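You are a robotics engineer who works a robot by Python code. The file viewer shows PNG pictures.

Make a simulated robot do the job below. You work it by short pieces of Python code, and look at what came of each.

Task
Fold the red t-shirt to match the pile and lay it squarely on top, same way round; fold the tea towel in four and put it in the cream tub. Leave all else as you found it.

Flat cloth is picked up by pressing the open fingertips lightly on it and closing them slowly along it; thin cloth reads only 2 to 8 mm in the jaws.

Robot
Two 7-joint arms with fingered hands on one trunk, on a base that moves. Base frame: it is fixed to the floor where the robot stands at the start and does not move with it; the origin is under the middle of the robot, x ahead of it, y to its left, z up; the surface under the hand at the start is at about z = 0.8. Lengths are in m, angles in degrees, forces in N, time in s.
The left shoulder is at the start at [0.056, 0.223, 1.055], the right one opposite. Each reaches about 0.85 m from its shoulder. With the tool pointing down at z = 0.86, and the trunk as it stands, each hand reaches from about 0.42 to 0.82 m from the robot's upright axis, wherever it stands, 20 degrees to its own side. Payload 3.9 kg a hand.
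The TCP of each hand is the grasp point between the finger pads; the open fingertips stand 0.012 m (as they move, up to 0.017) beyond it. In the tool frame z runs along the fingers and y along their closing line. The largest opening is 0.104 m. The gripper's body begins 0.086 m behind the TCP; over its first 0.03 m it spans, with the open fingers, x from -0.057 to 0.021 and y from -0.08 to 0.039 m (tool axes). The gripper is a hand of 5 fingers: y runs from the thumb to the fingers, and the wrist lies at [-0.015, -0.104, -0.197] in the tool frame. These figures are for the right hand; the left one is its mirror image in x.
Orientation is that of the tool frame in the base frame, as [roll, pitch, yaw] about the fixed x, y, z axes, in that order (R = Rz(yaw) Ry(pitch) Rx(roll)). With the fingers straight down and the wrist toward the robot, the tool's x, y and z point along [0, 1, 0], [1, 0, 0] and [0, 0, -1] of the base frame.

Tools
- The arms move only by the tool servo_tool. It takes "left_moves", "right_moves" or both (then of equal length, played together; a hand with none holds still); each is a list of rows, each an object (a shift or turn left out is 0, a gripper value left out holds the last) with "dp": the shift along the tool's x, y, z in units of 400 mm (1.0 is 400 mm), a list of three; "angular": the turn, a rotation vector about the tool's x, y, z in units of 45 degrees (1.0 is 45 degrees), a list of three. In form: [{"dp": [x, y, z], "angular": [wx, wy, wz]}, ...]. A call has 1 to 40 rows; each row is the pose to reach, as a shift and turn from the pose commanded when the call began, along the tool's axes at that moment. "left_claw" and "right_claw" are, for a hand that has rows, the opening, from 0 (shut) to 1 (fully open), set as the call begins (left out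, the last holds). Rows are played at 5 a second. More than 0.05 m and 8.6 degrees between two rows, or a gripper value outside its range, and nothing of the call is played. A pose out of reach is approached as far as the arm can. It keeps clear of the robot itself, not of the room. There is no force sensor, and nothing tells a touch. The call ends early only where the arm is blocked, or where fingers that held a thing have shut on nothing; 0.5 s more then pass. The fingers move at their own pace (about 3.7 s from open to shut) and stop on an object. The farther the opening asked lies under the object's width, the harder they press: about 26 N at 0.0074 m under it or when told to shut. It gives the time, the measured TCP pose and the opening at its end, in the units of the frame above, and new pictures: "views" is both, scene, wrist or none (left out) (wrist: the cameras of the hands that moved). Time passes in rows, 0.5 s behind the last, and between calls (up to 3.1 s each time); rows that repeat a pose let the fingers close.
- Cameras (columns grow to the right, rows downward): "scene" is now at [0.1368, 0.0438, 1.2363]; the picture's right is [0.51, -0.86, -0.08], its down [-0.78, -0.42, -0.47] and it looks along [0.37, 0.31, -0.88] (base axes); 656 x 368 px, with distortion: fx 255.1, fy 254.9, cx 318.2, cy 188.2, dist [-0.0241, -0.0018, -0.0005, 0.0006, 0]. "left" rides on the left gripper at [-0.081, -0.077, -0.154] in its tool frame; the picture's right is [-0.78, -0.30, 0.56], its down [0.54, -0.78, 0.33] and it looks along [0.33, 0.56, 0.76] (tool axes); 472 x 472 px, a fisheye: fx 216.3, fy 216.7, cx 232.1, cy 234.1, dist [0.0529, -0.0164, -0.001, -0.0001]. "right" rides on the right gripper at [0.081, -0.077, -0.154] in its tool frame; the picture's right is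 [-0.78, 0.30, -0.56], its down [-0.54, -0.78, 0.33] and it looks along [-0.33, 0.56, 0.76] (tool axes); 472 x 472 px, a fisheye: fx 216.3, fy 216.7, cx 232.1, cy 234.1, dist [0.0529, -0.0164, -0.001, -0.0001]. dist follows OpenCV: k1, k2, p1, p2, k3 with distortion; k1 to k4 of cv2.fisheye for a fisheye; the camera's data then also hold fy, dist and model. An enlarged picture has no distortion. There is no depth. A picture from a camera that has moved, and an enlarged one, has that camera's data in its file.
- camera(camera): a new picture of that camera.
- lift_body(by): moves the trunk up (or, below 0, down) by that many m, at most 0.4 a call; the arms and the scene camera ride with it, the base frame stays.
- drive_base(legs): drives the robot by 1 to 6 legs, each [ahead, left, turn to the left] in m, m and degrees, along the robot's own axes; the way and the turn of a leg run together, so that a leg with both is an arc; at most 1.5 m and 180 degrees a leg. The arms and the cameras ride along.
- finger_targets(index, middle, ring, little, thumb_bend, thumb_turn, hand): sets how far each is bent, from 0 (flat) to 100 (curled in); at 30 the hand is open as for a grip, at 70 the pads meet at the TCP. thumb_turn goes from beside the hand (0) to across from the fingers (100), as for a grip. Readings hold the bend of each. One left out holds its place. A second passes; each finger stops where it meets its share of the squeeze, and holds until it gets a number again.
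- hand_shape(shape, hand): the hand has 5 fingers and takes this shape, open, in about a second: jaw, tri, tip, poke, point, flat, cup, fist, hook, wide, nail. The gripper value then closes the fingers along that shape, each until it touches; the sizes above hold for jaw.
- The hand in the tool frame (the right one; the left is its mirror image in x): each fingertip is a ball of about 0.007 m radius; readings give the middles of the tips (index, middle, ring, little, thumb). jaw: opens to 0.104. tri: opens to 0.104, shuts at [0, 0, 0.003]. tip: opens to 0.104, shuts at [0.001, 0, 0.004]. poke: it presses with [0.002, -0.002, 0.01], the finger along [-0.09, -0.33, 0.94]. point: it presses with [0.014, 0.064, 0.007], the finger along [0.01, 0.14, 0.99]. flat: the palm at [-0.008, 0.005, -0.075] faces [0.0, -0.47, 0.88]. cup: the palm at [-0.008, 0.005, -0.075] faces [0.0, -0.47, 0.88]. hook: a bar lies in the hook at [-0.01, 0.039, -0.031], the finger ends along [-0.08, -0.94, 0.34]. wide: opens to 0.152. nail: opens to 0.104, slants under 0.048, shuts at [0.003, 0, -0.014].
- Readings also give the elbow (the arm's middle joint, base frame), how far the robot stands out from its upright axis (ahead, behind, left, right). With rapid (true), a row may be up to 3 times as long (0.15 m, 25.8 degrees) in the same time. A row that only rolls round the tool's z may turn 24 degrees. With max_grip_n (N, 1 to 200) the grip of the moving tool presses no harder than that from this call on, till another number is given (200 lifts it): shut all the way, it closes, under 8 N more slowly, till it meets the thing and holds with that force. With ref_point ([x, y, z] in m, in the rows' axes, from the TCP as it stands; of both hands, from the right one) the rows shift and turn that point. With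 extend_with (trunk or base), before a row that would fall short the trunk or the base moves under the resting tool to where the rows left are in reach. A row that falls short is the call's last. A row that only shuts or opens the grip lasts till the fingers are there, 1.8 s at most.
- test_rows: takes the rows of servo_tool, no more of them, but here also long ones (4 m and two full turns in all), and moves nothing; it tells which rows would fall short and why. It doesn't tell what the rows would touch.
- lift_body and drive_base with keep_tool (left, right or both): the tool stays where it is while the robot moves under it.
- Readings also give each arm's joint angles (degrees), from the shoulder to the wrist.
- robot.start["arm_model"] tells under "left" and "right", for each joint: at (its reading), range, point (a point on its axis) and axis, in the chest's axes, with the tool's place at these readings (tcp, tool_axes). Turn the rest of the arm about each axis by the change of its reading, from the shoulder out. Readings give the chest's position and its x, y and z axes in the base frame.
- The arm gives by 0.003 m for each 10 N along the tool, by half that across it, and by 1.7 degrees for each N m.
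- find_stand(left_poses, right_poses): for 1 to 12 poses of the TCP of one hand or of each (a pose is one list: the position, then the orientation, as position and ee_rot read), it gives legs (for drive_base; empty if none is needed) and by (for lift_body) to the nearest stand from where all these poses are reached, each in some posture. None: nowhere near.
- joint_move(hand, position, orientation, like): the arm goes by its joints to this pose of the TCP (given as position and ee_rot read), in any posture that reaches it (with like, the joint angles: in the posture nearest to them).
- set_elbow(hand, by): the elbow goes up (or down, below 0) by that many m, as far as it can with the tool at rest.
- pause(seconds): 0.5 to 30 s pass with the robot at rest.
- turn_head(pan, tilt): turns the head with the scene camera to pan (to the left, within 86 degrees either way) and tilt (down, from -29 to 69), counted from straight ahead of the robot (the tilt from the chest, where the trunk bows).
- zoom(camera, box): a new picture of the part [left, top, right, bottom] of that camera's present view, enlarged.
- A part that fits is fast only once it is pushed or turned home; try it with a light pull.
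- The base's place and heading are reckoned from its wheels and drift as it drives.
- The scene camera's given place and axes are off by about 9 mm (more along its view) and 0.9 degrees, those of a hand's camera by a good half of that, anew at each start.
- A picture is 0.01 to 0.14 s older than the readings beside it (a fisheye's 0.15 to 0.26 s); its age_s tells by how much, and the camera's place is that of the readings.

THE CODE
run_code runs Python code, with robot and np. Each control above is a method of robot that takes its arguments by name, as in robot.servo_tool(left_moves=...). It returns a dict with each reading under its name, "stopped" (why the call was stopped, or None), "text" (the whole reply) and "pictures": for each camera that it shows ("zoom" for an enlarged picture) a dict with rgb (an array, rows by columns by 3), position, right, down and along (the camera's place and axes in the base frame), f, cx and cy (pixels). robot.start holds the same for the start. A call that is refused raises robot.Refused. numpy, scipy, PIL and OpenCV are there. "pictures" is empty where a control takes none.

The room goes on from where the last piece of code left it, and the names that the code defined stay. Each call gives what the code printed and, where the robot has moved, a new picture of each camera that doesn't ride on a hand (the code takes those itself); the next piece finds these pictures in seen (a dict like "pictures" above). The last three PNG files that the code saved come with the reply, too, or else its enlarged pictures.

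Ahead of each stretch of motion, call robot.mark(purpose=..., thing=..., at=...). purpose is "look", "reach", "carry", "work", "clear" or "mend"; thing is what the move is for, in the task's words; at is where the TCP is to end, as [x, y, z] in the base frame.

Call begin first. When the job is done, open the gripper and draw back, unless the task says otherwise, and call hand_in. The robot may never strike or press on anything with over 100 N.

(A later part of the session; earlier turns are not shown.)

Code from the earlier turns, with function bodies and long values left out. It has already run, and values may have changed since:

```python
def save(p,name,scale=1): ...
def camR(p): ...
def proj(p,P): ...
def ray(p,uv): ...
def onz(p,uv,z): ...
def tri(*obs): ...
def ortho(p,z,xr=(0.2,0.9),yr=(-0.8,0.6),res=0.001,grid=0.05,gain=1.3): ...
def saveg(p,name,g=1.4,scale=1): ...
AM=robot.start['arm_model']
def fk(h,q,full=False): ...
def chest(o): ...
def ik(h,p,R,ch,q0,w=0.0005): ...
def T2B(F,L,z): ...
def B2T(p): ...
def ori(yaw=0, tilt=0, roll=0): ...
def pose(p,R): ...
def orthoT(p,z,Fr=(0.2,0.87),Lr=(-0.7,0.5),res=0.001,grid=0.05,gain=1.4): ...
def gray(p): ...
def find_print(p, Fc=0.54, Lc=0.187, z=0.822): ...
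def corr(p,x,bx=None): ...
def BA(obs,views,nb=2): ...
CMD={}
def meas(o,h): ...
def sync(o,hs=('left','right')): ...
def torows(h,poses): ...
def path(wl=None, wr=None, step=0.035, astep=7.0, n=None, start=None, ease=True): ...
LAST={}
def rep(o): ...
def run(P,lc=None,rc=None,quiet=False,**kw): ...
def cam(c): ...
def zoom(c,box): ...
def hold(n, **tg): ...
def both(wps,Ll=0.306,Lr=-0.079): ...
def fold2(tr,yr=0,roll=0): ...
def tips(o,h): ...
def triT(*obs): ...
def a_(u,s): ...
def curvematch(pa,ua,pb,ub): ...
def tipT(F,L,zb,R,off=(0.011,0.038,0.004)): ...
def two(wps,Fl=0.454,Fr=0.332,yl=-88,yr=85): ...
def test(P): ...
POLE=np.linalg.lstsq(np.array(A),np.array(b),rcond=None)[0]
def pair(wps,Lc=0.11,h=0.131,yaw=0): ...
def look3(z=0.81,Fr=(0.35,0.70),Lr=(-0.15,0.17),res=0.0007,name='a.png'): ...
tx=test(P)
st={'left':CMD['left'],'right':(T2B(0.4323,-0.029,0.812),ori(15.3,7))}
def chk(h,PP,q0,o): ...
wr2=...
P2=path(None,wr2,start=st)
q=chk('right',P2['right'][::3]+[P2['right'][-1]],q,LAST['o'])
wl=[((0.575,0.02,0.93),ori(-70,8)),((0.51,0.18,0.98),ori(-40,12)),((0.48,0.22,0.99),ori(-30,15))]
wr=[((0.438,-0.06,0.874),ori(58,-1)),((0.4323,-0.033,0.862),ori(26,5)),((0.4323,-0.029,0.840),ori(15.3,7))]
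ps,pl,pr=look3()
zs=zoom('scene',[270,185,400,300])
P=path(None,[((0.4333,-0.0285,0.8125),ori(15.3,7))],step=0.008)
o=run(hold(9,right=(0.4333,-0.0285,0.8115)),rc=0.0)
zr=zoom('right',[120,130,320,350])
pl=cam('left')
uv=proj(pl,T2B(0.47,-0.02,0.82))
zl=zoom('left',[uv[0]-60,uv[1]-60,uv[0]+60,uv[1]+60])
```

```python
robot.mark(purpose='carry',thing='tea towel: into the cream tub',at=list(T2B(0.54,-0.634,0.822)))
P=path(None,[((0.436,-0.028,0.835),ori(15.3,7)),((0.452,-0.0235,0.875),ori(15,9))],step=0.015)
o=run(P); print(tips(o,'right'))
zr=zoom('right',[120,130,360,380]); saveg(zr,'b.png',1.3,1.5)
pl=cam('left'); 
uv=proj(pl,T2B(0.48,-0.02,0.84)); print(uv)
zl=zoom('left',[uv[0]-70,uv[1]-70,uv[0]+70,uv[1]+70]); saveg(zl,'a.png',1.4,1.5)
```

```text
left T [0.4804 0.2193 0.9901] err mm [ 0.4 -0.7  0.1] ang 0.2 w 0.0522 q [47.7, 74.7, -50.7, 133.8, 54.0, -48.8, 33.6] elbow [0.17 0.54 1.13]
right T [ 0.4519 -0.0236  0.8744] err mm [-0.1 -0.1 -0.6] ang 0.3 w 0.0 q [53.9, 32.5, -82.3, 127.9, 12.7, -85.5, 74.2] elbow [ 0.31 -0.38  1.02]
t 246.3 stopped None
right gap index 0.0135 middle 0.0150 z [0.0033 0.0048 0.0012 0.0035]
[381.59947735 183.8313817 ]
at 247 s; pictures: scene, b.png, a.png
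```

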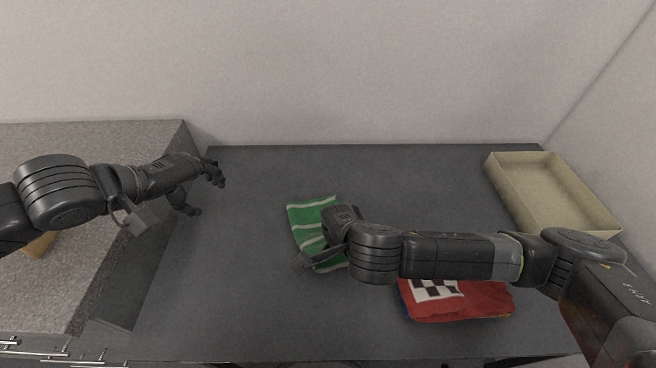

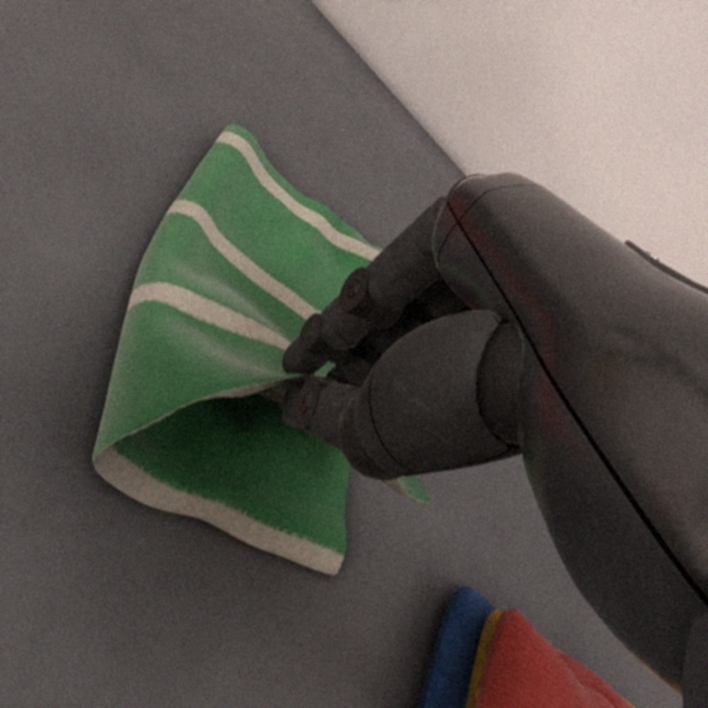

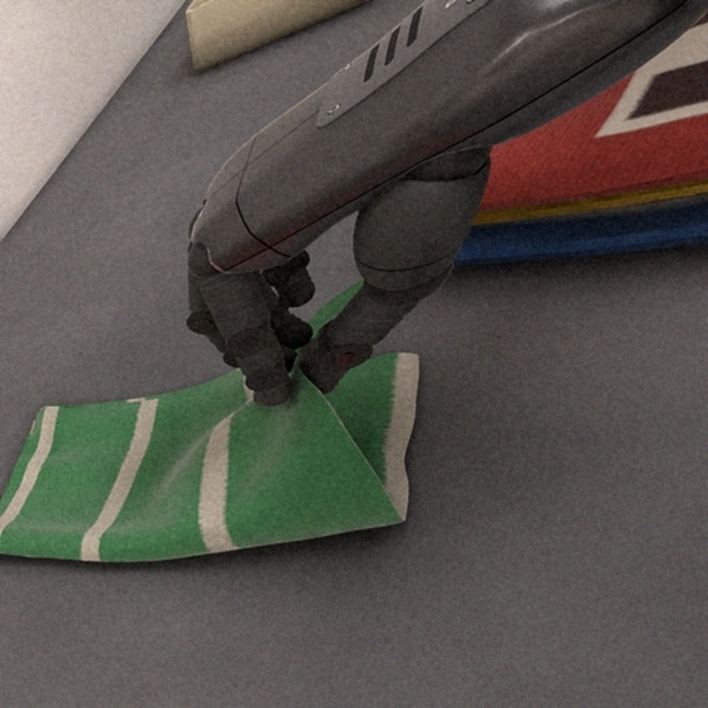

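```python
for nm,ur,ul in [('near right bottom',(338,574),(418,354)),('near left fold',(94,462),(405,521)),('top right corner',(430,500),(362,282))]:
    print(nm,triT((zr,a_(ur,1.5)),(zl,a_(ul,1.5))))
print([B2T(onz(zr,a_(u,1.5),0.806)).round(3) for u in [(338,574),(270,549),(200,520),(140,505),(345,470)]])
print([B2T(onz(zl,a_(u,1.5),0.806)).round(3) for u in [(418,354),(418,410),(408,455),(408,500),(40,406),(135,400)]])
ps,pl,pr=look3()
```

```text
near right bottom (array([ 0.432, -0.107,  0.809]), array([0.0002, 0.0002]))
near left fold (array([0.396, 0.011, 0.826]), array([0.0002, 0.0002]))
top right corner (array([ 0.451, -0.096,  0.869]), array([0.0004, 0.0004]))
[array([ 0.433, -0.109,  0.806]), array([ 0.421, -0.072,  0.806]), array([ 0.411, -0.038,  0.806]), array([ 0.401, -0.015,  0.806]), array([ 0.476, -0.09 ,  0.806])]
[array([ 0.433, -0.11 ,  0.806]), array([ 0.419, -0.071,  0.806]), array([ 0.412, -0.042,  0.806]), array([ 0.403, -0.015,  0.806]), array([ 0.639, -0.059,  0.806]), array([ 0.564, -0.07 ,  0.806])]
at 250 s; pictures: a.png
```

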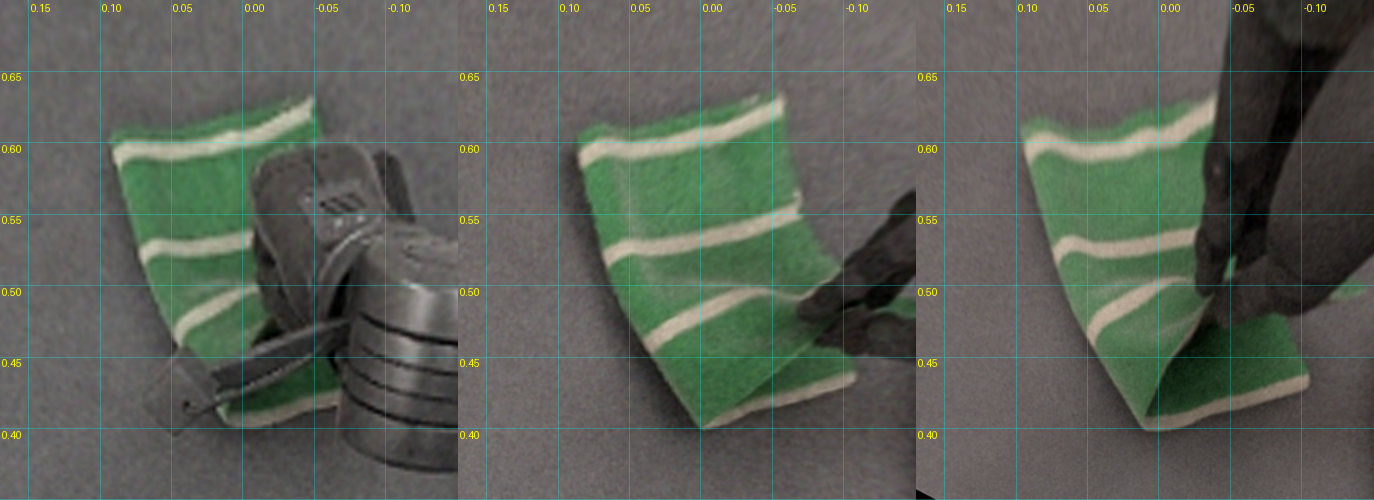

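```python
robot.mark(purpose='mend',thing='tea towel: lay the upper half back and regrip all four layers',at=list(T2B(0.4607,-0.0224,0.812)))
P=path(None,[((0.438,-0.026,0.842),ori(15.3,7)),((0.4325,-0.0265,0.820),ori(15.3,7))],step=0.018)
o=run(P,quiet=True)
o=run(hold(10,right=(0.4340,-0.0275,0.826)),rc=0.55); print(tips(o,'right'),o['right_fingertips'])
zr=zoom('right',[120,130,320,350]); saveg(zr,'b.png',1.3,1.5)
pl=cam('left'); uv=proj(pl,T2B(0.47,-0.02,0.82))
zl=zoom('left',[uv[0]-70,uv[1]-70,uv[0]+70,uv[1]+70]); saveg(zl,'c.png',1.4,1.5)
ps,pl,pr=look3()
```

```text
left T [0.4803 0.2192 0.9901] err mm [ 0.3 -0.8  0.1] ang 0.3 w 0.0522 q [47.6, 74.6, -50.8, 133.7, 53.8, -48.7, 33.6] elbow [0.17 0.54 1.13]
right T [ 0.4342 -0.0281  0.8251] err mm [ 0.2 -0.6 -0.9] ang 0.3 w 0.0558 q [48.7, 33.4, -86.3, 125.1, 6.6, -81.3, 76.3] elbow [ 0.3  -0.38  1.  ]
t 254.4 stopped None
right gap index 0.0734 middle 0.0725 z [ 0.0035  0.0036 -0.0002  0.0029] [[0.0056, 0.0365, 0.0035], [-0.0113, 0.0356, 0.0036], [-0.0267, 0.0353, -0.0002], [-0.0432, 0.0371, -0.0123], [-0.0004, -0.0369, 0.0029]]
at 254 s; pictures: scene, b.png, c.png, a.png
```

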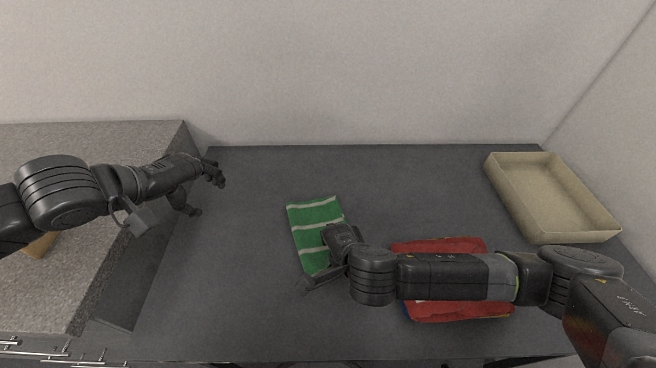

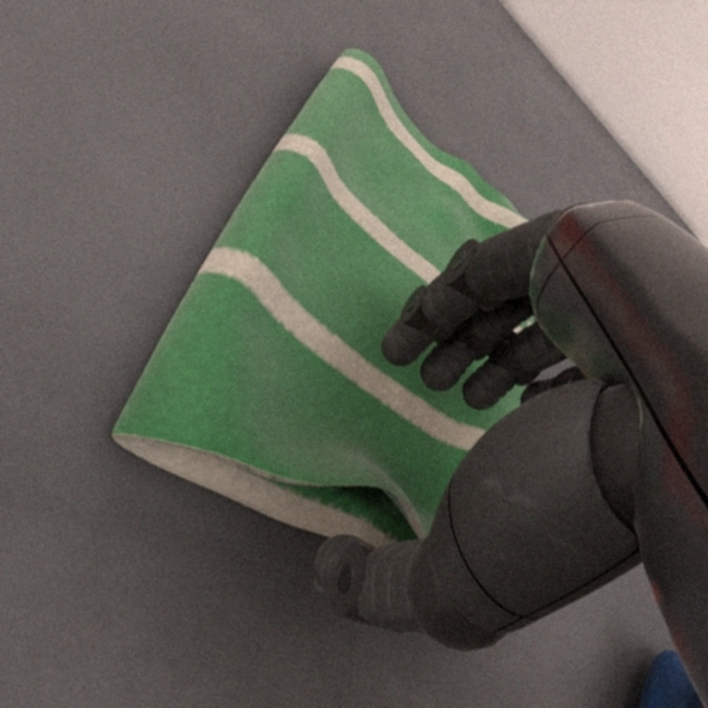

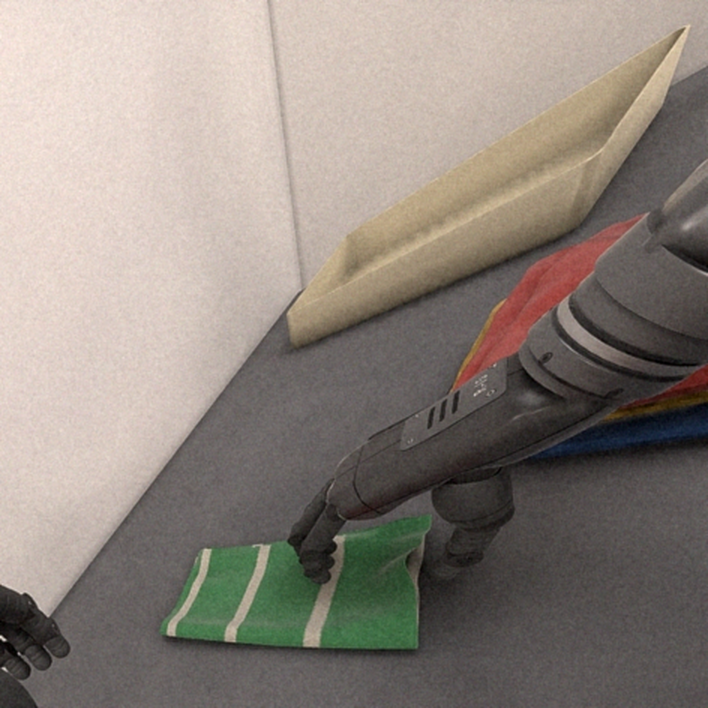

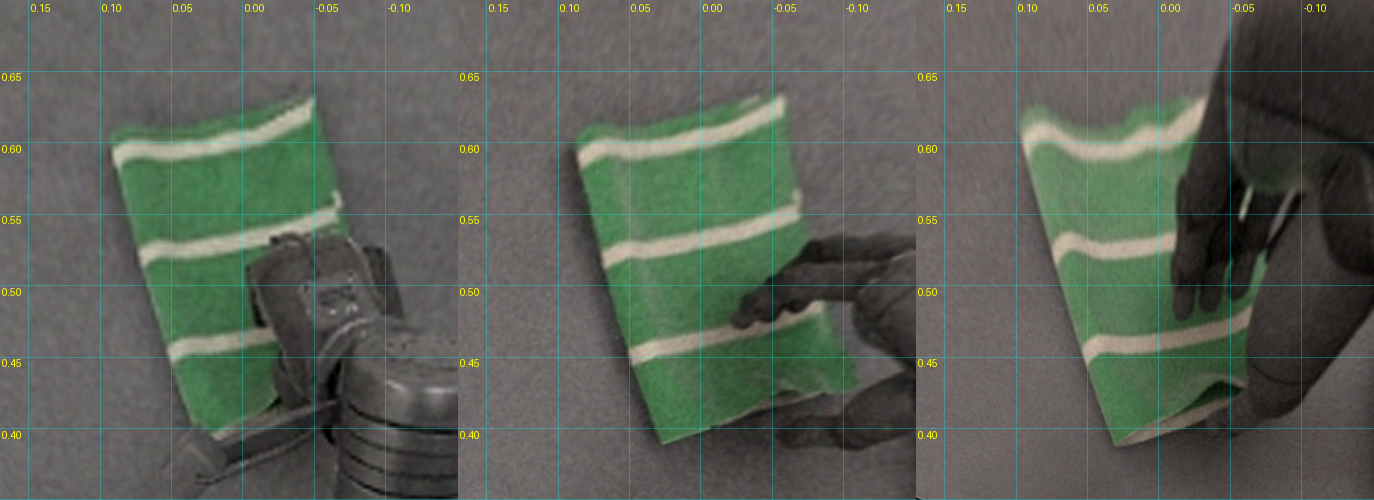

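```python
d=np.array([np.cos(np.radians(15.3)),np.sin(np.radians(15.3))])
a0=np.array([0.4350,-0.0265]); a1=a0+0.029*d
o=run(path(None,[((*a0,0.8128),ori(15.3,7))],n=3,ease=False)); 
P=path(None,[((*a1,0.8115),ori(15.3,14))],n=10,ease=False)
P['right']+= [P['right'][-1]]*2
o=run(P,rc=0.0); print(tips(o,'right'),o['right_fingertips'])
zr=zoom('right',[120,130,340,370]); saveg(zr,'b.png',1.3,1.5)
pl=cam('left'); uv=proj(pl,T2B(0.47,-0.02,0.82))
zl=zoom('left',[uv[0]-45,uv[1]-45,uv[0]+45,uv[1]+45]); saveg(zl,'c.png',1.4,1.5)
```

```text
left T [0.4795 0.2192 0.9904] err mm [-0.5 -0.8  0.4] ang 0.2 w 0.0522 q [47.6, 74.6, -50.8, 133.7, 53.7, -48.7, 33.6] elbow [0.17 0.54 1.13]
right T [ 0.4345 -0.0262  0.8161] err mm [-0.5  0.3  3.3] ang 0.3 w 0.0558 q [47.9, 33.1, -86.6, 123.6, 5.8, -80.0, 76.3] elbow [ 0.29 -0.38  1.  ]
t 255.5 stopped None
left T [0.4791 0.2192 0.9908] err mm [-0.9 -0.8  0.8] ang 0.2 w 0.0522 q [47.7, 74.7, -50.7, 133.7, 53.9, -48.8, 33.6] elbow [0.17 0.54 1.13]
right T [ 0.4618 -0.0183  0.8168] err mm [-1.2  0.6  5.3] ang 0.2 w 0.0025 q [47.8, 32.3, -87.6, 120.3, -1.7, -76.0, 78.3] elbow [ 0.29 -0.37  1.  ]
t 258.3 stopped None
right gap index 0.0124 middle 0.0139 z [-0.0002 -0.0009  0.001   0.0012] [[0.0049, -0.009, -0.0002], [-0.0087, -0.0075, -0.0009], [-0.0275, -0.0008, 0.001], [-0.0433, 0.0022, -0.0112], [0.0004, -0.0214, 0.0012]]
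at 258 s; pictures: scene, b.png, c.png
```

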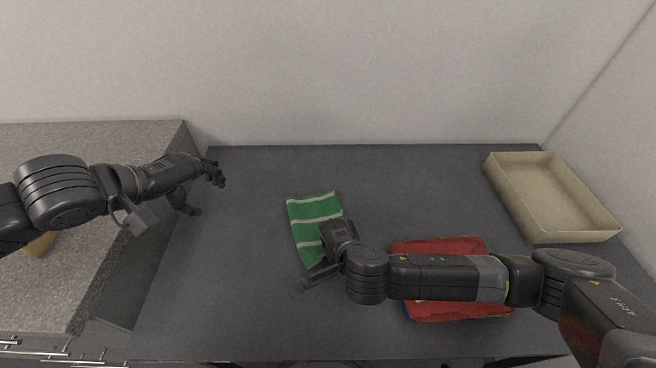

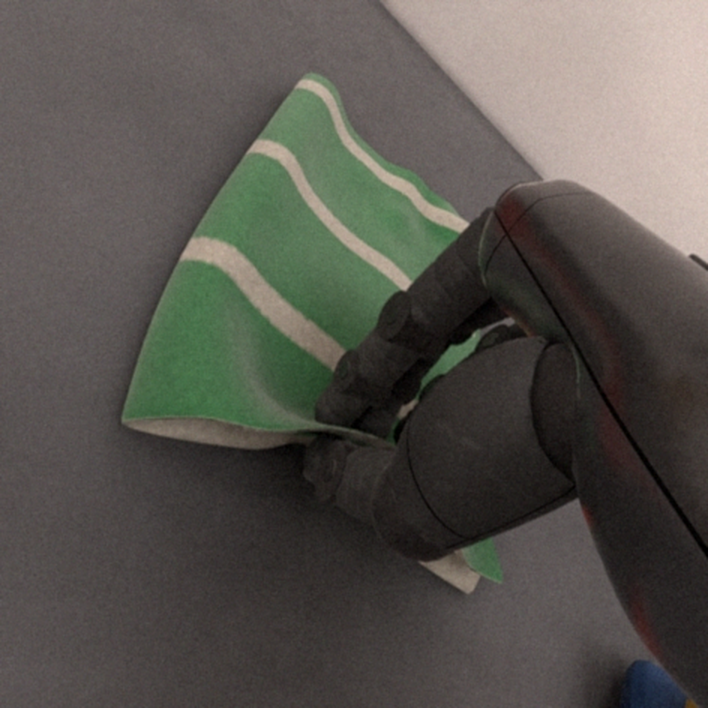

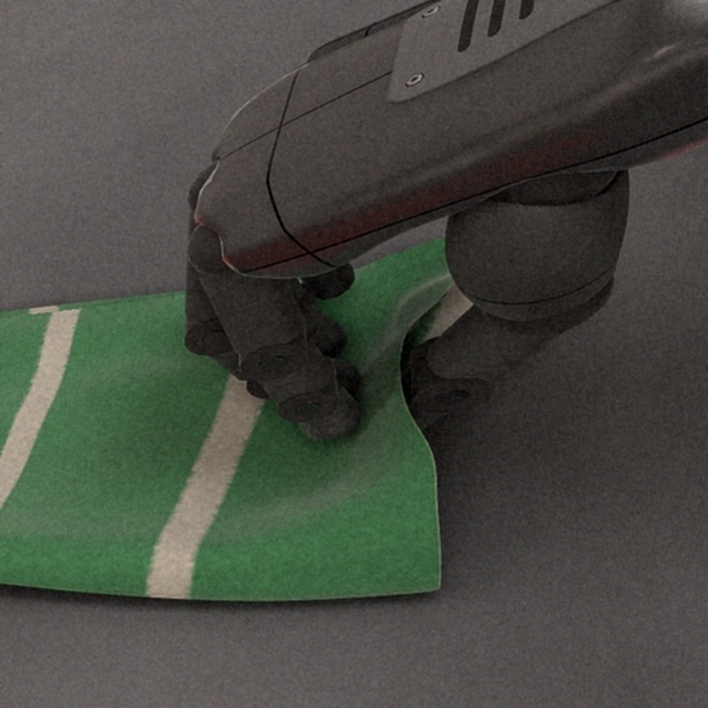

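```python
P=path(None,[((0.464,-0.0185,0.832),ori(15.3,14)),((0.470,-0.017,0.858),ori(15.3,14))],step=0.012)
o=run(P); print(tips(o,'right'),o['right_fingertips'])
zr=zoom('right',[120,130,360,380]); saveg(zr,'b.png',1.3,1.5)
pl=cam('left'); uv=proj(pl,T2B(0.48,-0.02,0.83))
zl=zoom('left',[uv[0]-55,uv[1]-55,uv[0]+55,uv[1]+55]); saveg(zl,'c.png',1.4,1.5)
```

```text
left T [0.4803 0.2192 0.9902] err mm [ 0.3 -0.8  0.2] ang 0.2 w 0.0522 q [47.6, 74.6, -50.8, 133.7, 53.8, -48.7, 33.6] elbow [0.17 0.54 1.13]
right T [ 0.4705 -0.0175  0.8578] err mm [ 0.5 -0.5 -0.2] ang 0.1 w 0.0007 q [51.8, 32.2, -84.9, 124.0, 3.8, -80.1, 76.1] elbow [ 0.31 -0.37  1.01]
t 260.2 stopped None
right gap index 0.0132 middle 0.0141 z [0.0005 0.0006 0.001  0.0013] [[0.0055, -0.008, 0.0005], [-0.0091, -0.0071, 0.0006], [-0.0275, -0.0008, 0.001], [-0.0433, 0.0022, -0.0112], [0.0, -0.0212, 0.0013]]
at 260 s; pictures: scene, b.png, c.png
```

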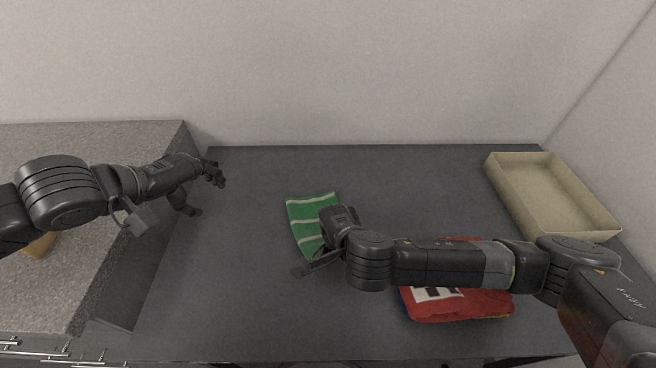

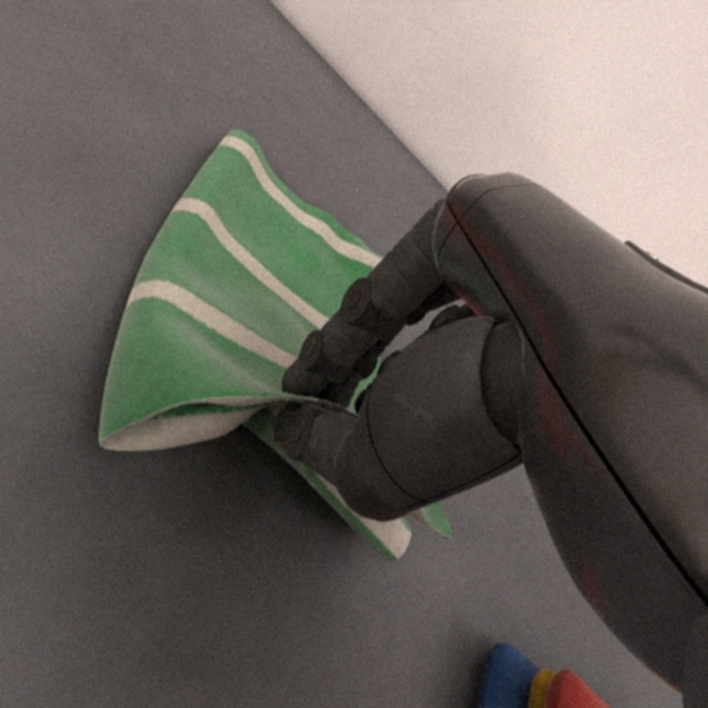

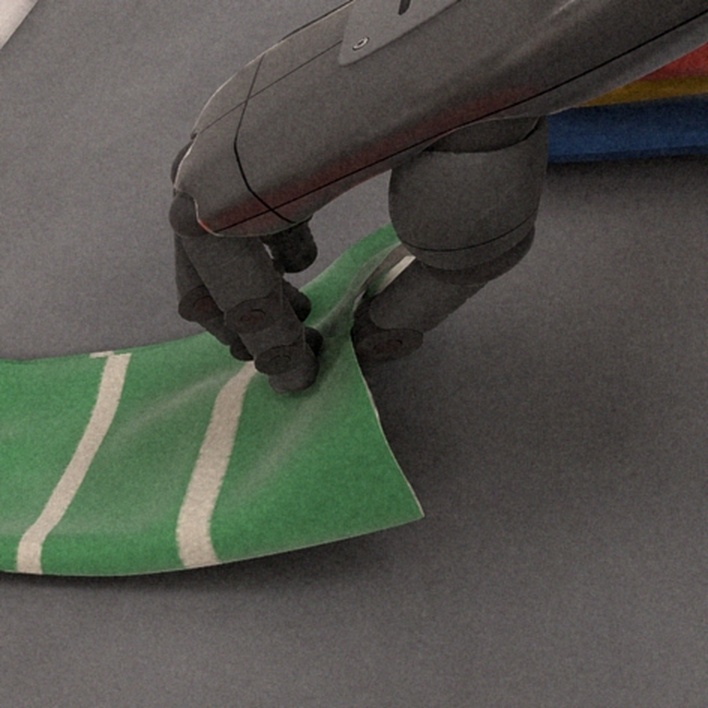

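```python
robot.mark(purpose='carry',thing='tea towel: into the cream tub',at=list(T2B(0.535,-0.634,0.822)))
P=path(None,[((0.505,-0.012,0.925),ori(13,14)),((0.56,-0.015,1.01),ori(9,14)),((0.61,-0.10,1.06),ori(5,16))],step=0.028)
tx=test(P); print(tx[:30])
o=run(P); print(tips(o,'right'),o['right_fingertips'])
pr=cam('right'); saveg(pr,'b.png',1.3,2)
pl=cam('left'); uv=proj(pl,T2B(0.61,-0.10,0.97))
zl=zoom('left',[uv[0]-85,uv[1]-85,uv[0]+85,uv[1]+85]); saveg(zl,'c.png',1.4,1.5)
ps=cam('scene'); uv=proj(ps,T2B(0.61,-0.10,0.97))
zs=zoom('scene',[uv[0]-80,uv[1]-60,uv[0]+80,uv[1]+60]); saveg(zs,'a.png',1.4,1.5)
```

```text
every row is in reach
right fi
left T [0.4807 0.219  0.9899] err mm [ 0.7 -1.  -0.1] ang 0.2 w 0.0522 q [47.6, 74.7, -50.7, 133.7, 53.8, -48.7, 33.6] elbow [0.17 0.54 1.13]
right T [ 0.6099 -0.1006  1.0593] err mm [-0.1 -0.6 -0.7] ang 0.1 w 0.0004 q [73.5, 36.0, -63.0, 113.0, 34.6, -85.3, 60.3] elbow [ 0.35 -0.39  1.12]
t 264.0 stopped None
right gap index 0.0145 middle 0.0155 z [0.0001 0.0008 0.001  0.0013] [[0.0046, -0.0067, 0.0001], [-0.0089, -0.0057, 0.0008], [-0.0275, -0.0008, 0.001], [-0.0433, 0.0022, -0.0112], [0.0, -0.0212, 0.0013]]
at 265 s; pictures: scene, b.png, c.png, a.png
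```

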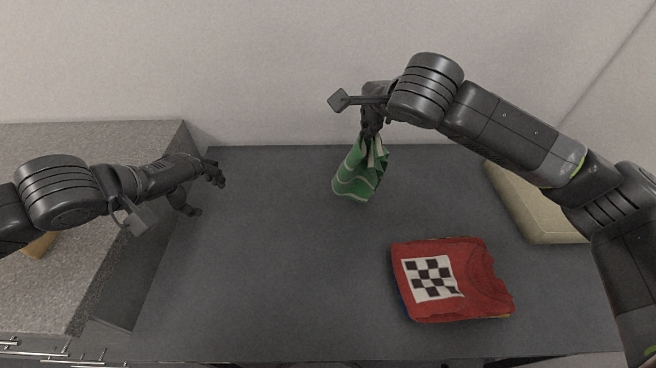

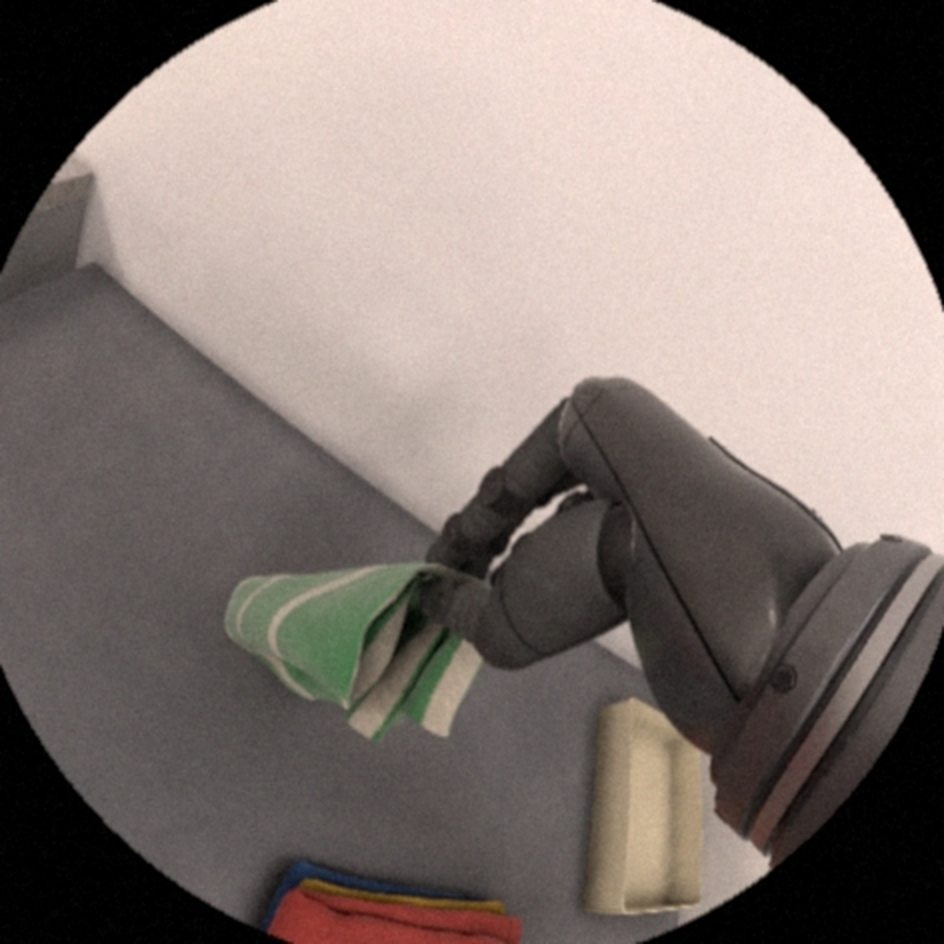

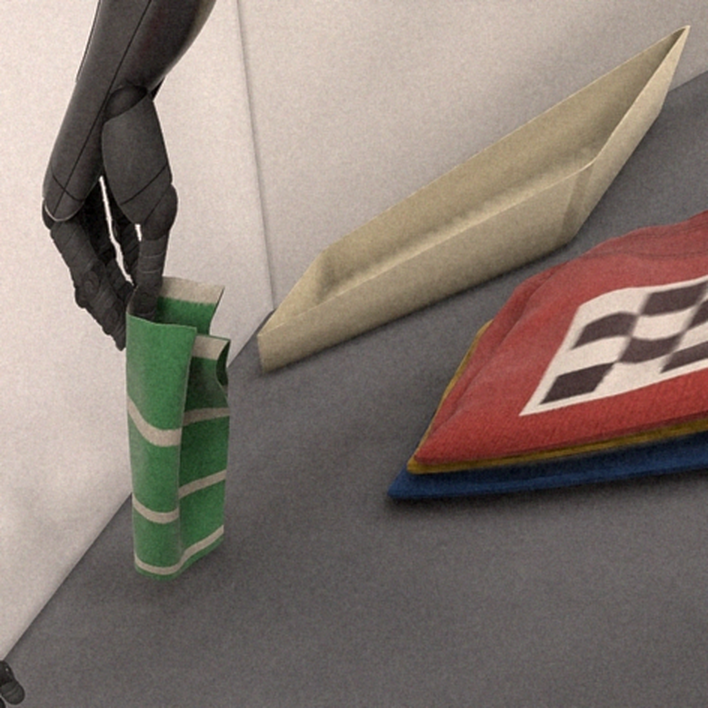

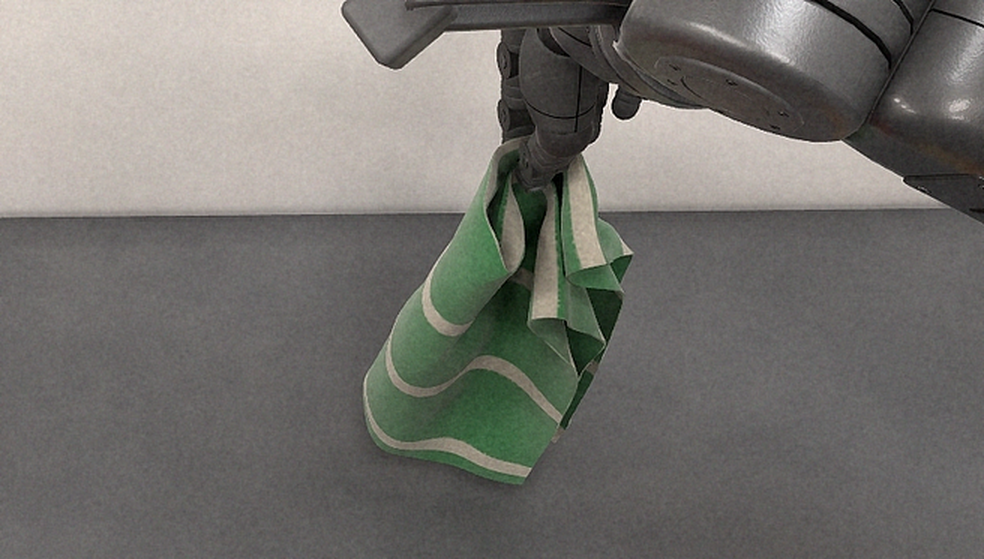

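```python
zr=zoom('right',[100,250,260,400]); saveg(zr,'b.png',1.3,1.5)
uv=proj(pl,T2B(0.60,-0.09,0.96))
zl2=zoom('left',[uv[0]-45,uv[1]-45,uv[0]+45,uv[1]+45]); saveg(zl2,'c.png',1.5,1.5)
for nm,us,ul in [('bottom right',(523,484),(224,540)),('top left wing',(509,276),(196,328)),('bottom half wing',(531,320),(229,339)),('top half right wing',(567,275),(223,286)),('bottom left',(372,435),(165,577)),('s3 at fold',(470,327),(182,436))]:
    print(nm,triT((zs,a_(us,1.5)),(zl,a_(ul,1.5))))
for z in (0.865,0.875):
    print([B2T(onz(zs,a_(u,1.5),z)).round(3) for u in [(523,484),(450,460),(385,450),(366,400)]])
```

```text
bottom right (array([ 0.599, -0.134,  0.812]), array([0.0004, 0.0004]))
top left wing (array([ 0.54 , -0.089,  1.039]), array([0.0009, 0.0009]))
bottom half wing (array([ 0.53, -0.1 ,  1.02]), array([0.001, 0.001]))
top half right wing (array([ 0.533, -0.112,  1.045]), array([0.0005, 0.0005]))
bottom left (array([ 0.613, -0.043,  0.845]), array([0.0005, 0.0005]))
s3 at fold (array([ 0.57 , -0.083,  0.976]), array([0.0007, 0.0007]))
[array([ 0.559, -0.122,  0.865]), array([ 0.577, -0.083,  0.865]), array([ 0.585, -0.047,  0.865]), array([ 0.623, -0.039,  0.865])]
[array([ 0.552, -0.119,  0.875]), array([ 0.569, -0.082,  0.875]), array([ 0.577, -0.046,  0.875]), array([ 0.614, -0.038,  0.875])]
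at 265 s; pictures: b.png, c.png
```

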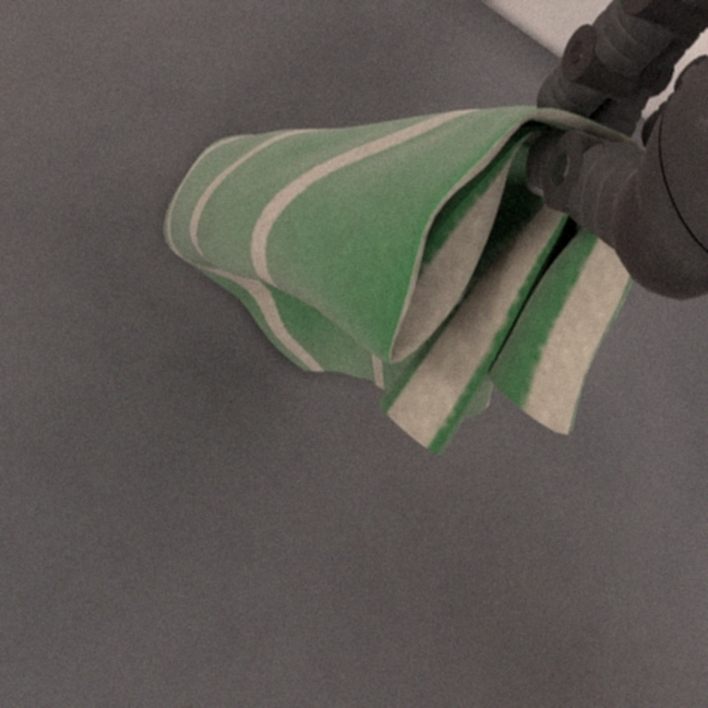

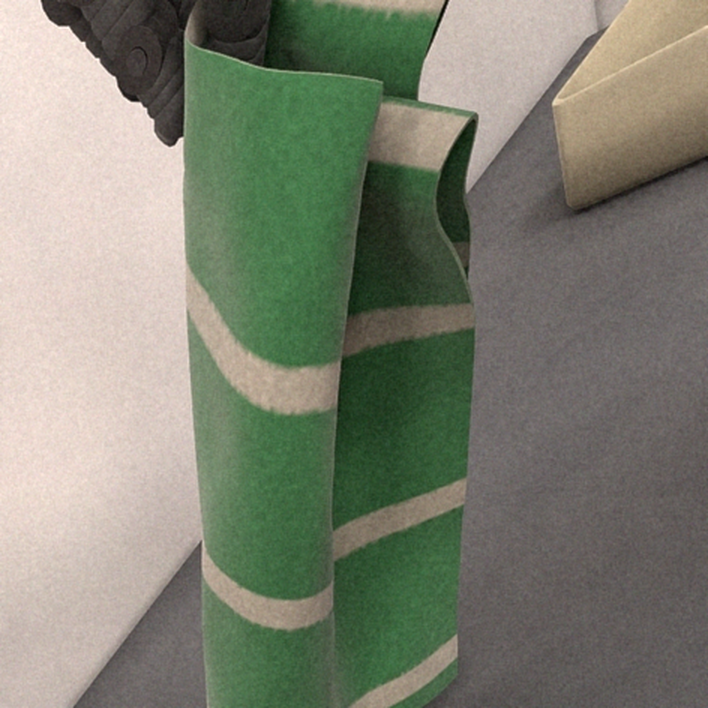

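```python
w1=[((0.645,-0.22,1.125),ori(4,14)),((0.635,-0.42,1.15),ori(4,8)),((0.56,-0.60,1.15),ori(6,0)),((0.515,-0.655,1.135),ori(8,-3))]
P1=path(None,w1,step=0.032)
print(test(P1)[:200],len(P1['right']))
q=chk('right',P1['right'][::3]+[P1['right'][-1]],LAST['o']['right_joint angles'],LAST['o'])
w2=[((0.512,-0.655,1.06),ori(8,-3)),((0.545,-0.652,1.02),ori(5,0)),((0.605,-0.645,0.94),ori(-5,10)),((0.66,-0.638,0.87),ori(-15,18)),((0.685,-0.636,0.832),ori(-20,22))]
P2=path(None,w2,start={'right':P1['right'][-1]},step=0.02)
q=chk('right',P2['right'][::3]+[P2['right'][-1]],q,LAST['o'])
print(test({'right':P1['right']+P2['right']})[:600])
```

```text
every row is in reach
right fingertips at the last pose, as now bent (base frame): [[0.608, -0.559, 1.134], [0.613, -0.572, 1.133], [0.623, -0.588, 1.132], [0.631, -0.602, 1.145], [0.596, -0.568, 1.13 23
[ 0.615 -0.111  1.068] [ 88.  41. -80. 112.  42. -77.  68.] 0.0 0.0 elbow [ 0.35 -0.42  1.18] pole 0.36
[ 0.641 -0.183  1.112] [ 94.  48. -79. 105.  54. -71.  56.] 0.0 0.0 elbow [ 0.32 -0.45  1.21] pole 0.32
[ 0.644 -0.261  1.133] [ 95.  56. -75. 100.  62. -69.  43.] 0.0 0.0 elbow [ 0.28 -0.48  1.21] pole 0.28
[ 0.641 -0.347  1.146] [ 94.  62. -71.  93.  72. -69.  27.] 0.0 0.0 elbow [ 0.25 -0.5   1.21] pole 0.25
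[ 0.634 -0.431  1.15 ] [ 94.  66. -68.  82.  79. -70.  11.] 0.0 0.0 elbow [ 0.23 -0.51  1.21] pole 0.22
[ 0.608 -0.512  1.15 ] [ 96.  69. -68.  71.  86. -74.  -5.] 0.0 0.0 elbow [ 0.22 -0.52  1.21] pole 0.21
[ 0.567 -0.589  1.15 ] [100.  72. -69.  59.  90. -80. -19.] 0.0 0.0 elbow [ 0.2  -0.52  1.22] pole 0.19
[ 0.522 -0.648  1.138] [103.  74. -71.  48.  91. -85. -33.] 0.0 0.0 elbow [ 0.19 -0.53  1.22] pole 0.18
[ 0.515 -0.655  1.135] [103.  74. -71.  47.  91. -86. -34.] 0.0 0.0 elbow [ 0.19 -0.53  1.22] pole 0.18
[ 0.514 -0.655  1.125] [100.  75. -70.  49.  92. -85. -34.] 0.0 0.0 elbow [ 0.19 -0.53  1.22] pole 0.17
[ 0.512 -0.655  1.072] [ 84.  78. -61.  54.  94. -78. -34.] 0.0 0.0 elbow [ 0.17 -0.53  1.19] pole 0.16
[ 0.536 -0.653  1.029] [ 68.  76. -48.  54.  93. -71. -33.] 0.0 0.0 elbow [ 0.18 -0.53  1.17] pole 0.16
[ 0.569 -0.649  0.988] [ 54.  72. -35.  54.  88. -62. -29.] 0.0 0.0 elbow [ 0.19 -0.52  1.14] pole 0.17
[ 0.601 -0.646  0.946] [ 45.  66. -26.  54.  82. -52. -25.] 0.0 0.0 elbow [ 0.2  -0.51  1.1 ] pole 0.19
[ 0.634 -0.641  0.904] [ 41.  58. -20.  51.  72. -43. -20.] 0.0 0.0 elbow [ 0.21 -0.49  1.07] pole 0.21
[ 0.665 -0.638  0.862] [ 42.  50. -17.  43.  63. -32. -17.] 0.0 0.0 elbow [ 0.24 -0.46  1.04] pole 0.24
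[ 0.685 -0.636  0.832] [ 44.  44. -14.  34.  58. -25. -20.] 0.0 0.0 elbow [ 0.26 -0.44  1.03] pole 0.28
[ 0.685 -0.636  0.832] [ 44.  41.  -4.  34.  53. -27. -24.] 0.0 0.0 elbow [ 0.27 -0.43  1.02] pole 0.29
every row is in reach
right fingertips at the last pose, as now bent (base frame): [[0.775, -0.508, 0.828], [0.774, -0.522, 0.827], [0.775, -0.541, 0.829], [0.77, -0.556, 0.842], [0.762, -0.511, 0.821]]
at 265 s; pictures: scene
```

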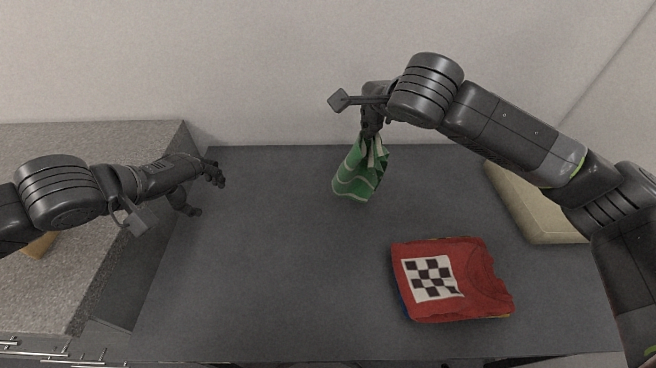

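```python
robot.mark(purpose='carry',thing='tea towel: into the cream tub',at=list(T2B(0.685,-0.636,0.832)))
o=run(P1); print(tips(o,'right'), 'pole',np.linalg.norm(B2T(o['right_elbow'])[:2]-POLE))
pr=cam('right'); saveg(pr,'b.png',1.3,2)
pl=cam('left'); uv=proj(pl,T2B(0.55,-0.645,0.96))
zl=zoom('left',[uv[0]-60,uv[1]-60,uv[0]+60,uv[1]+60]); saveg(zl,'c.png',1.4,1.5)
ps=cam('scene'); uv=proj(ps,T2B(0.55,-0.645,0.92))
zs=zoom('scene',[470,110,655,270]); saveg(zs,'a.png',1.4,1.5)
```

```text
left T [0.4801 0.2171 0.9906] err mm [ 0.1 -2.9  0.6] ang 0.4 w 0.0522 q [47.8, 74.7, -50.7, 133.8, 54.0, -48.8, 33.6] elbow [0.17 0.54 1.13]
right T [ 0.5146 -0.6558  1.1336] err mm [-0.4 -0.8 -1.4] ang 0.1 w 0.0004 q [89.0, 71.4, -46.1, 47.1, 79.9, -91.3, -35.0] elbow [ 0.2  -0.52  1.2 ]
t 270.5 stopped None
right gap index 0.0135 middle 0.0145 z [0.0001 0.0008 0.001  0.0022] pole 0.19300897158890784
Traceback (most recent call last):
  File "code104", line 5, in <module>
    zl=zoom('left',[uv[0]-60,uv[1]-60,uv[0]+60,uv[1]+60]); saveg(zl,'c.png',1.4,1.5)
  File "code11", line 50, in zoom
    def zoom(c,box): return corr(robot.zoom(camera=c,box=[int(b) for b in box])['pictures']['zoom'],CAL[c])
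                                 ~~~~~~~~~~^^^^^^^^^^^^^^^^^^^^^^^^^^^^^^^^^^^^
Refused: -41 is not a number from 0 to 472
at 271 s; pictures: scene, b.png
```

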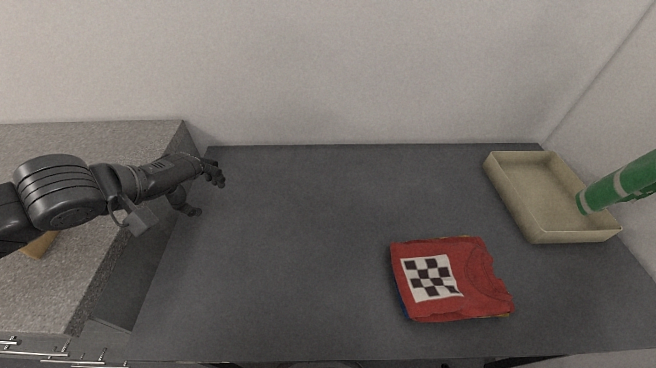

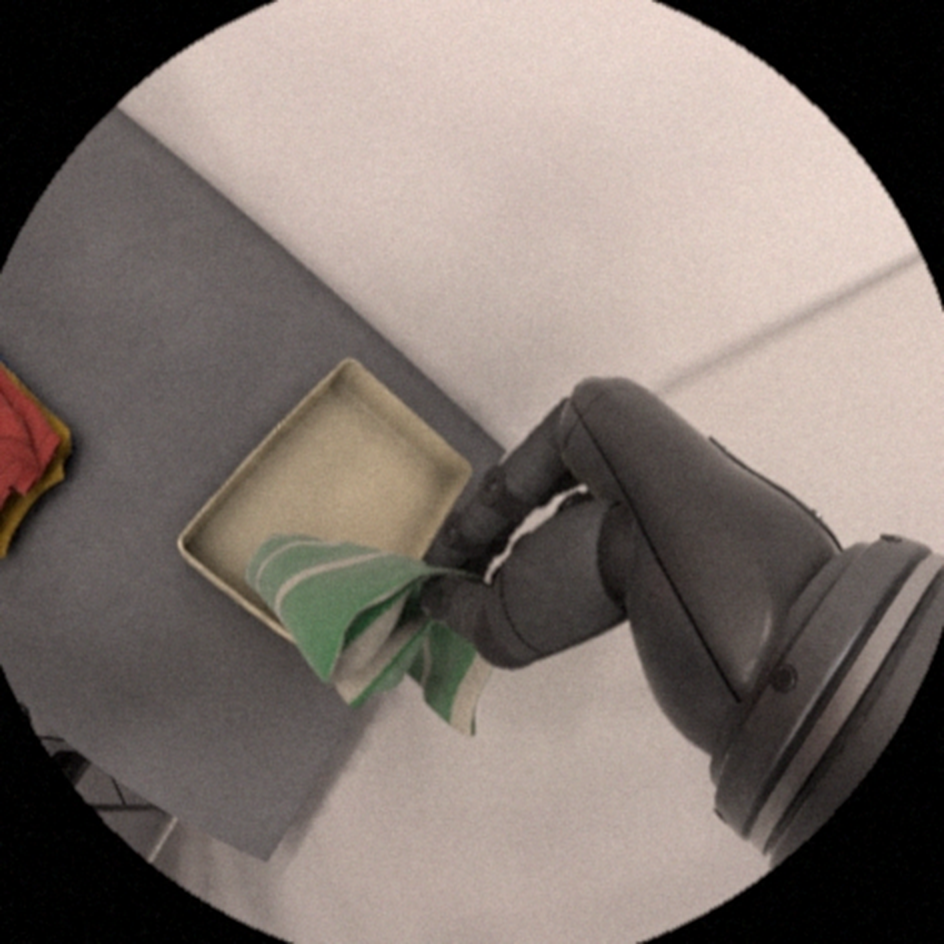

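```python
zs=zoom('scene',[470,110,655,270]); saveg(zs,'a.png',1.4,1.5)
zr=zoom('right',[80,165,260,385]); saveg(zr,'b.png',1.2,1.5)
print(uv)
zl=zoom('left',[330,0,450,120]); saveg(zl,'c.png',1.4,1.5)
```

```text
[395.37639875  18.75672337]
at 273 s; pictures: a.png, b.png, c.png
```

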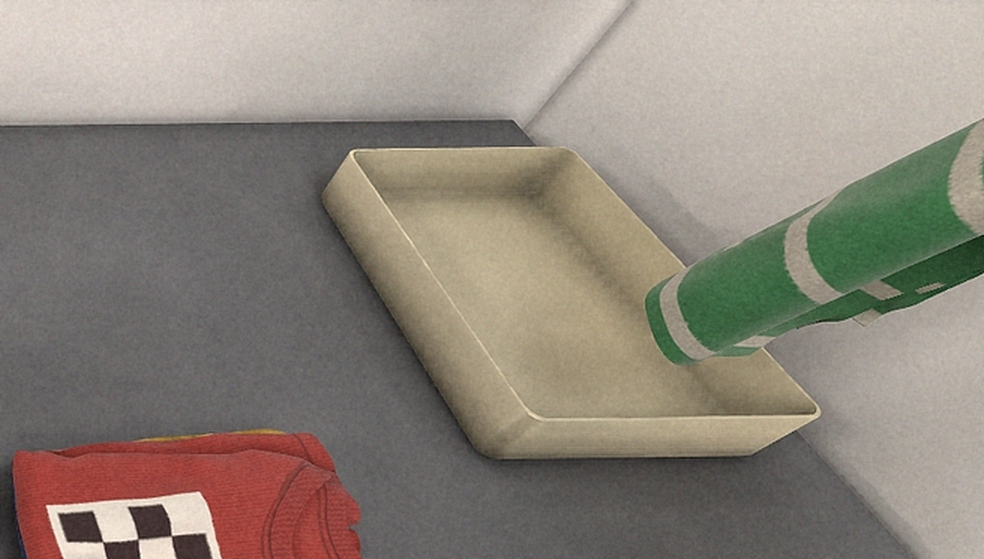

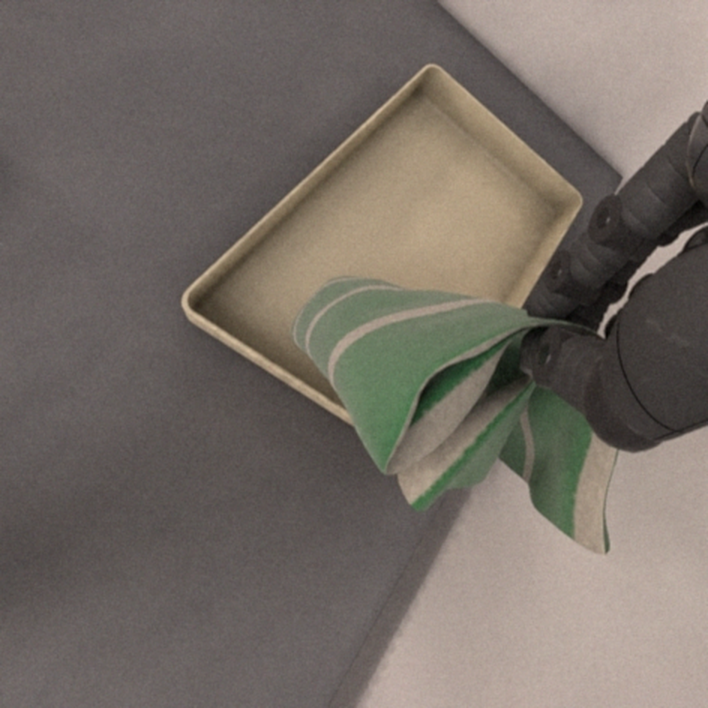

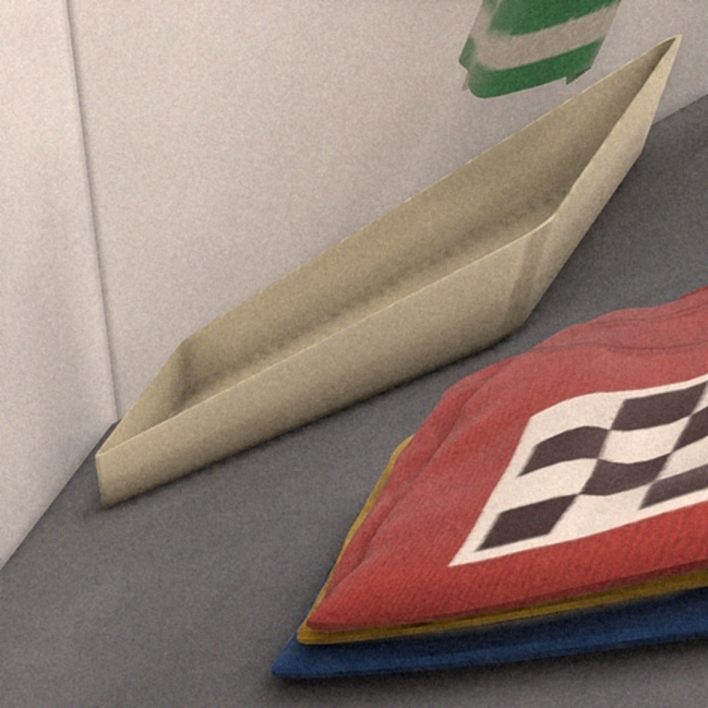

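```python
print('near-left',triT((zs,a_((534,417),1.5)),(zr,a_((185,303),1.5))))
print('far-left',triT((zs,a_((354,151),1.5)),(zr,a_((432,66),1.5))))
print('far-right',triT((zs,a_((570,148),1.5)),(zr,a_((581,201),1.5))))
print('near-right',triT((zs,a_((819,412),1.5)),(zl,a_((679,37),1.5))))
print('foot fold corner',triT((zs,a_((684,364),1.5)),(zl,a_((566,79),1.5))))
print('foot right corner',triT((zs,a_((752,353),1.5)),(zl,a_((570,84),1.5))))
print('foot far',triT((zs,a_((645,300),1.5)),(zl,a_((470,92),1.5))))
print('foot left sil',triT((zs,a_((665,350),1.5)),(zr,a_((293,335),1.5))))
print('wing L',B2T(onz(zr,a_((390,472),1.5),1.11)).round(3),'wing bottom half',B2T(onz(zr,a_((418,510),1.5),1.095)).round(3),'wing top half',B2T(onz(zr,a_((607,553),1.5),1.12)).round(3))
```

```text
near-left (array([ 0.469, -0.535,  0.86 ]), array([0.0027, 0.0027]))
far-left (array([ 0.747, -0.535,  0.865]), array([0.0031, 0.0031]))
far-right (array([ 0.749, -0.738,  0.862]), array([0.0024, 0.0024]))
near-right (array([ 0.465, -0.737,  0.86 ]), array([0.0005, 0.0005]))
foot fold corner (array([ 0.485, -0.619,  0.904]), array([0.0048, 0.0048]))
foot right corner (array([ 0.501, -0.698,  0.882]), array([0.0005, 0.0005]))
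foot far (array([ 0.519, -0.591,  0.935]), array([0.0066, 0.0066]))
foot left sil (array([ 0.485, -0.6  ,  0.913]), array([0.0001, 0.0001]))
wing L [ 0.444 -0.644  1.11 ] wing bottom half [ 0.44  -0.664  1.095] wing top half [ 0.457 -0.723  1.12 ]
at 273 s; pictures: none, as the robot has not moved
```

```python
w2=[((0.527,-0.643,1.10),ori(8,-3)),((0.529,-0.642,1.062),ori(8,-3)),((0.549,-0.641,1.022),ori(6,0)),((0.602,-0.639,0.953),ori(-2,8)),((0.662,-0.637,0.875),ori(-12,17))]
P2=path(None,w2,step=0.017)
tx=test(P2); print(tx[:30],len(P2['right']))
if 'every row is in reach' in tx:
    o=run(P2); print(tips(o,'right'), 'pole',np.linalg.norm(B2T(o['right_elbow'])[:2]-POLE))
    pr=cam('right'); saveg(pr,'b.png',1.3,2)
    zs=zoom('scene',[470,110,655,270]); saveg(zs,'a.png',1.4,1.5)
    zl=zoom('left',[330,0,450,120]); saveg(zl,'c.png',1.4,1.5)
```

```text
every row is in reach
right fi 22
left T [0.4804 0.2175 0.9904] err mm [ 0.4 -2.5  0.4] ang 0.3 w 0.0522 q [47.7, 74.7, -50.7, 133.7, 53.9, -48.8, 33.6] elbow [0.17 0.54 1.13]
right T [ 0.6624 -0.637   0.8734] err mm [ 0.4  0.  -1.6] ang 0.2 w 0.0004 q [52.2, 58.5, -47.8, 42.0, 89.5, -27.9, -21.9] elbow [ 0.24 -0.49  1.09]
t 278.3 stopped None
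right gap index 0.0135 middle 0.0145 z [0.0001 0.0008 0.001  0.0022] pole 0.23317871222275463
at 278 s; pictures: scene, b.png, a.png, c.png
```

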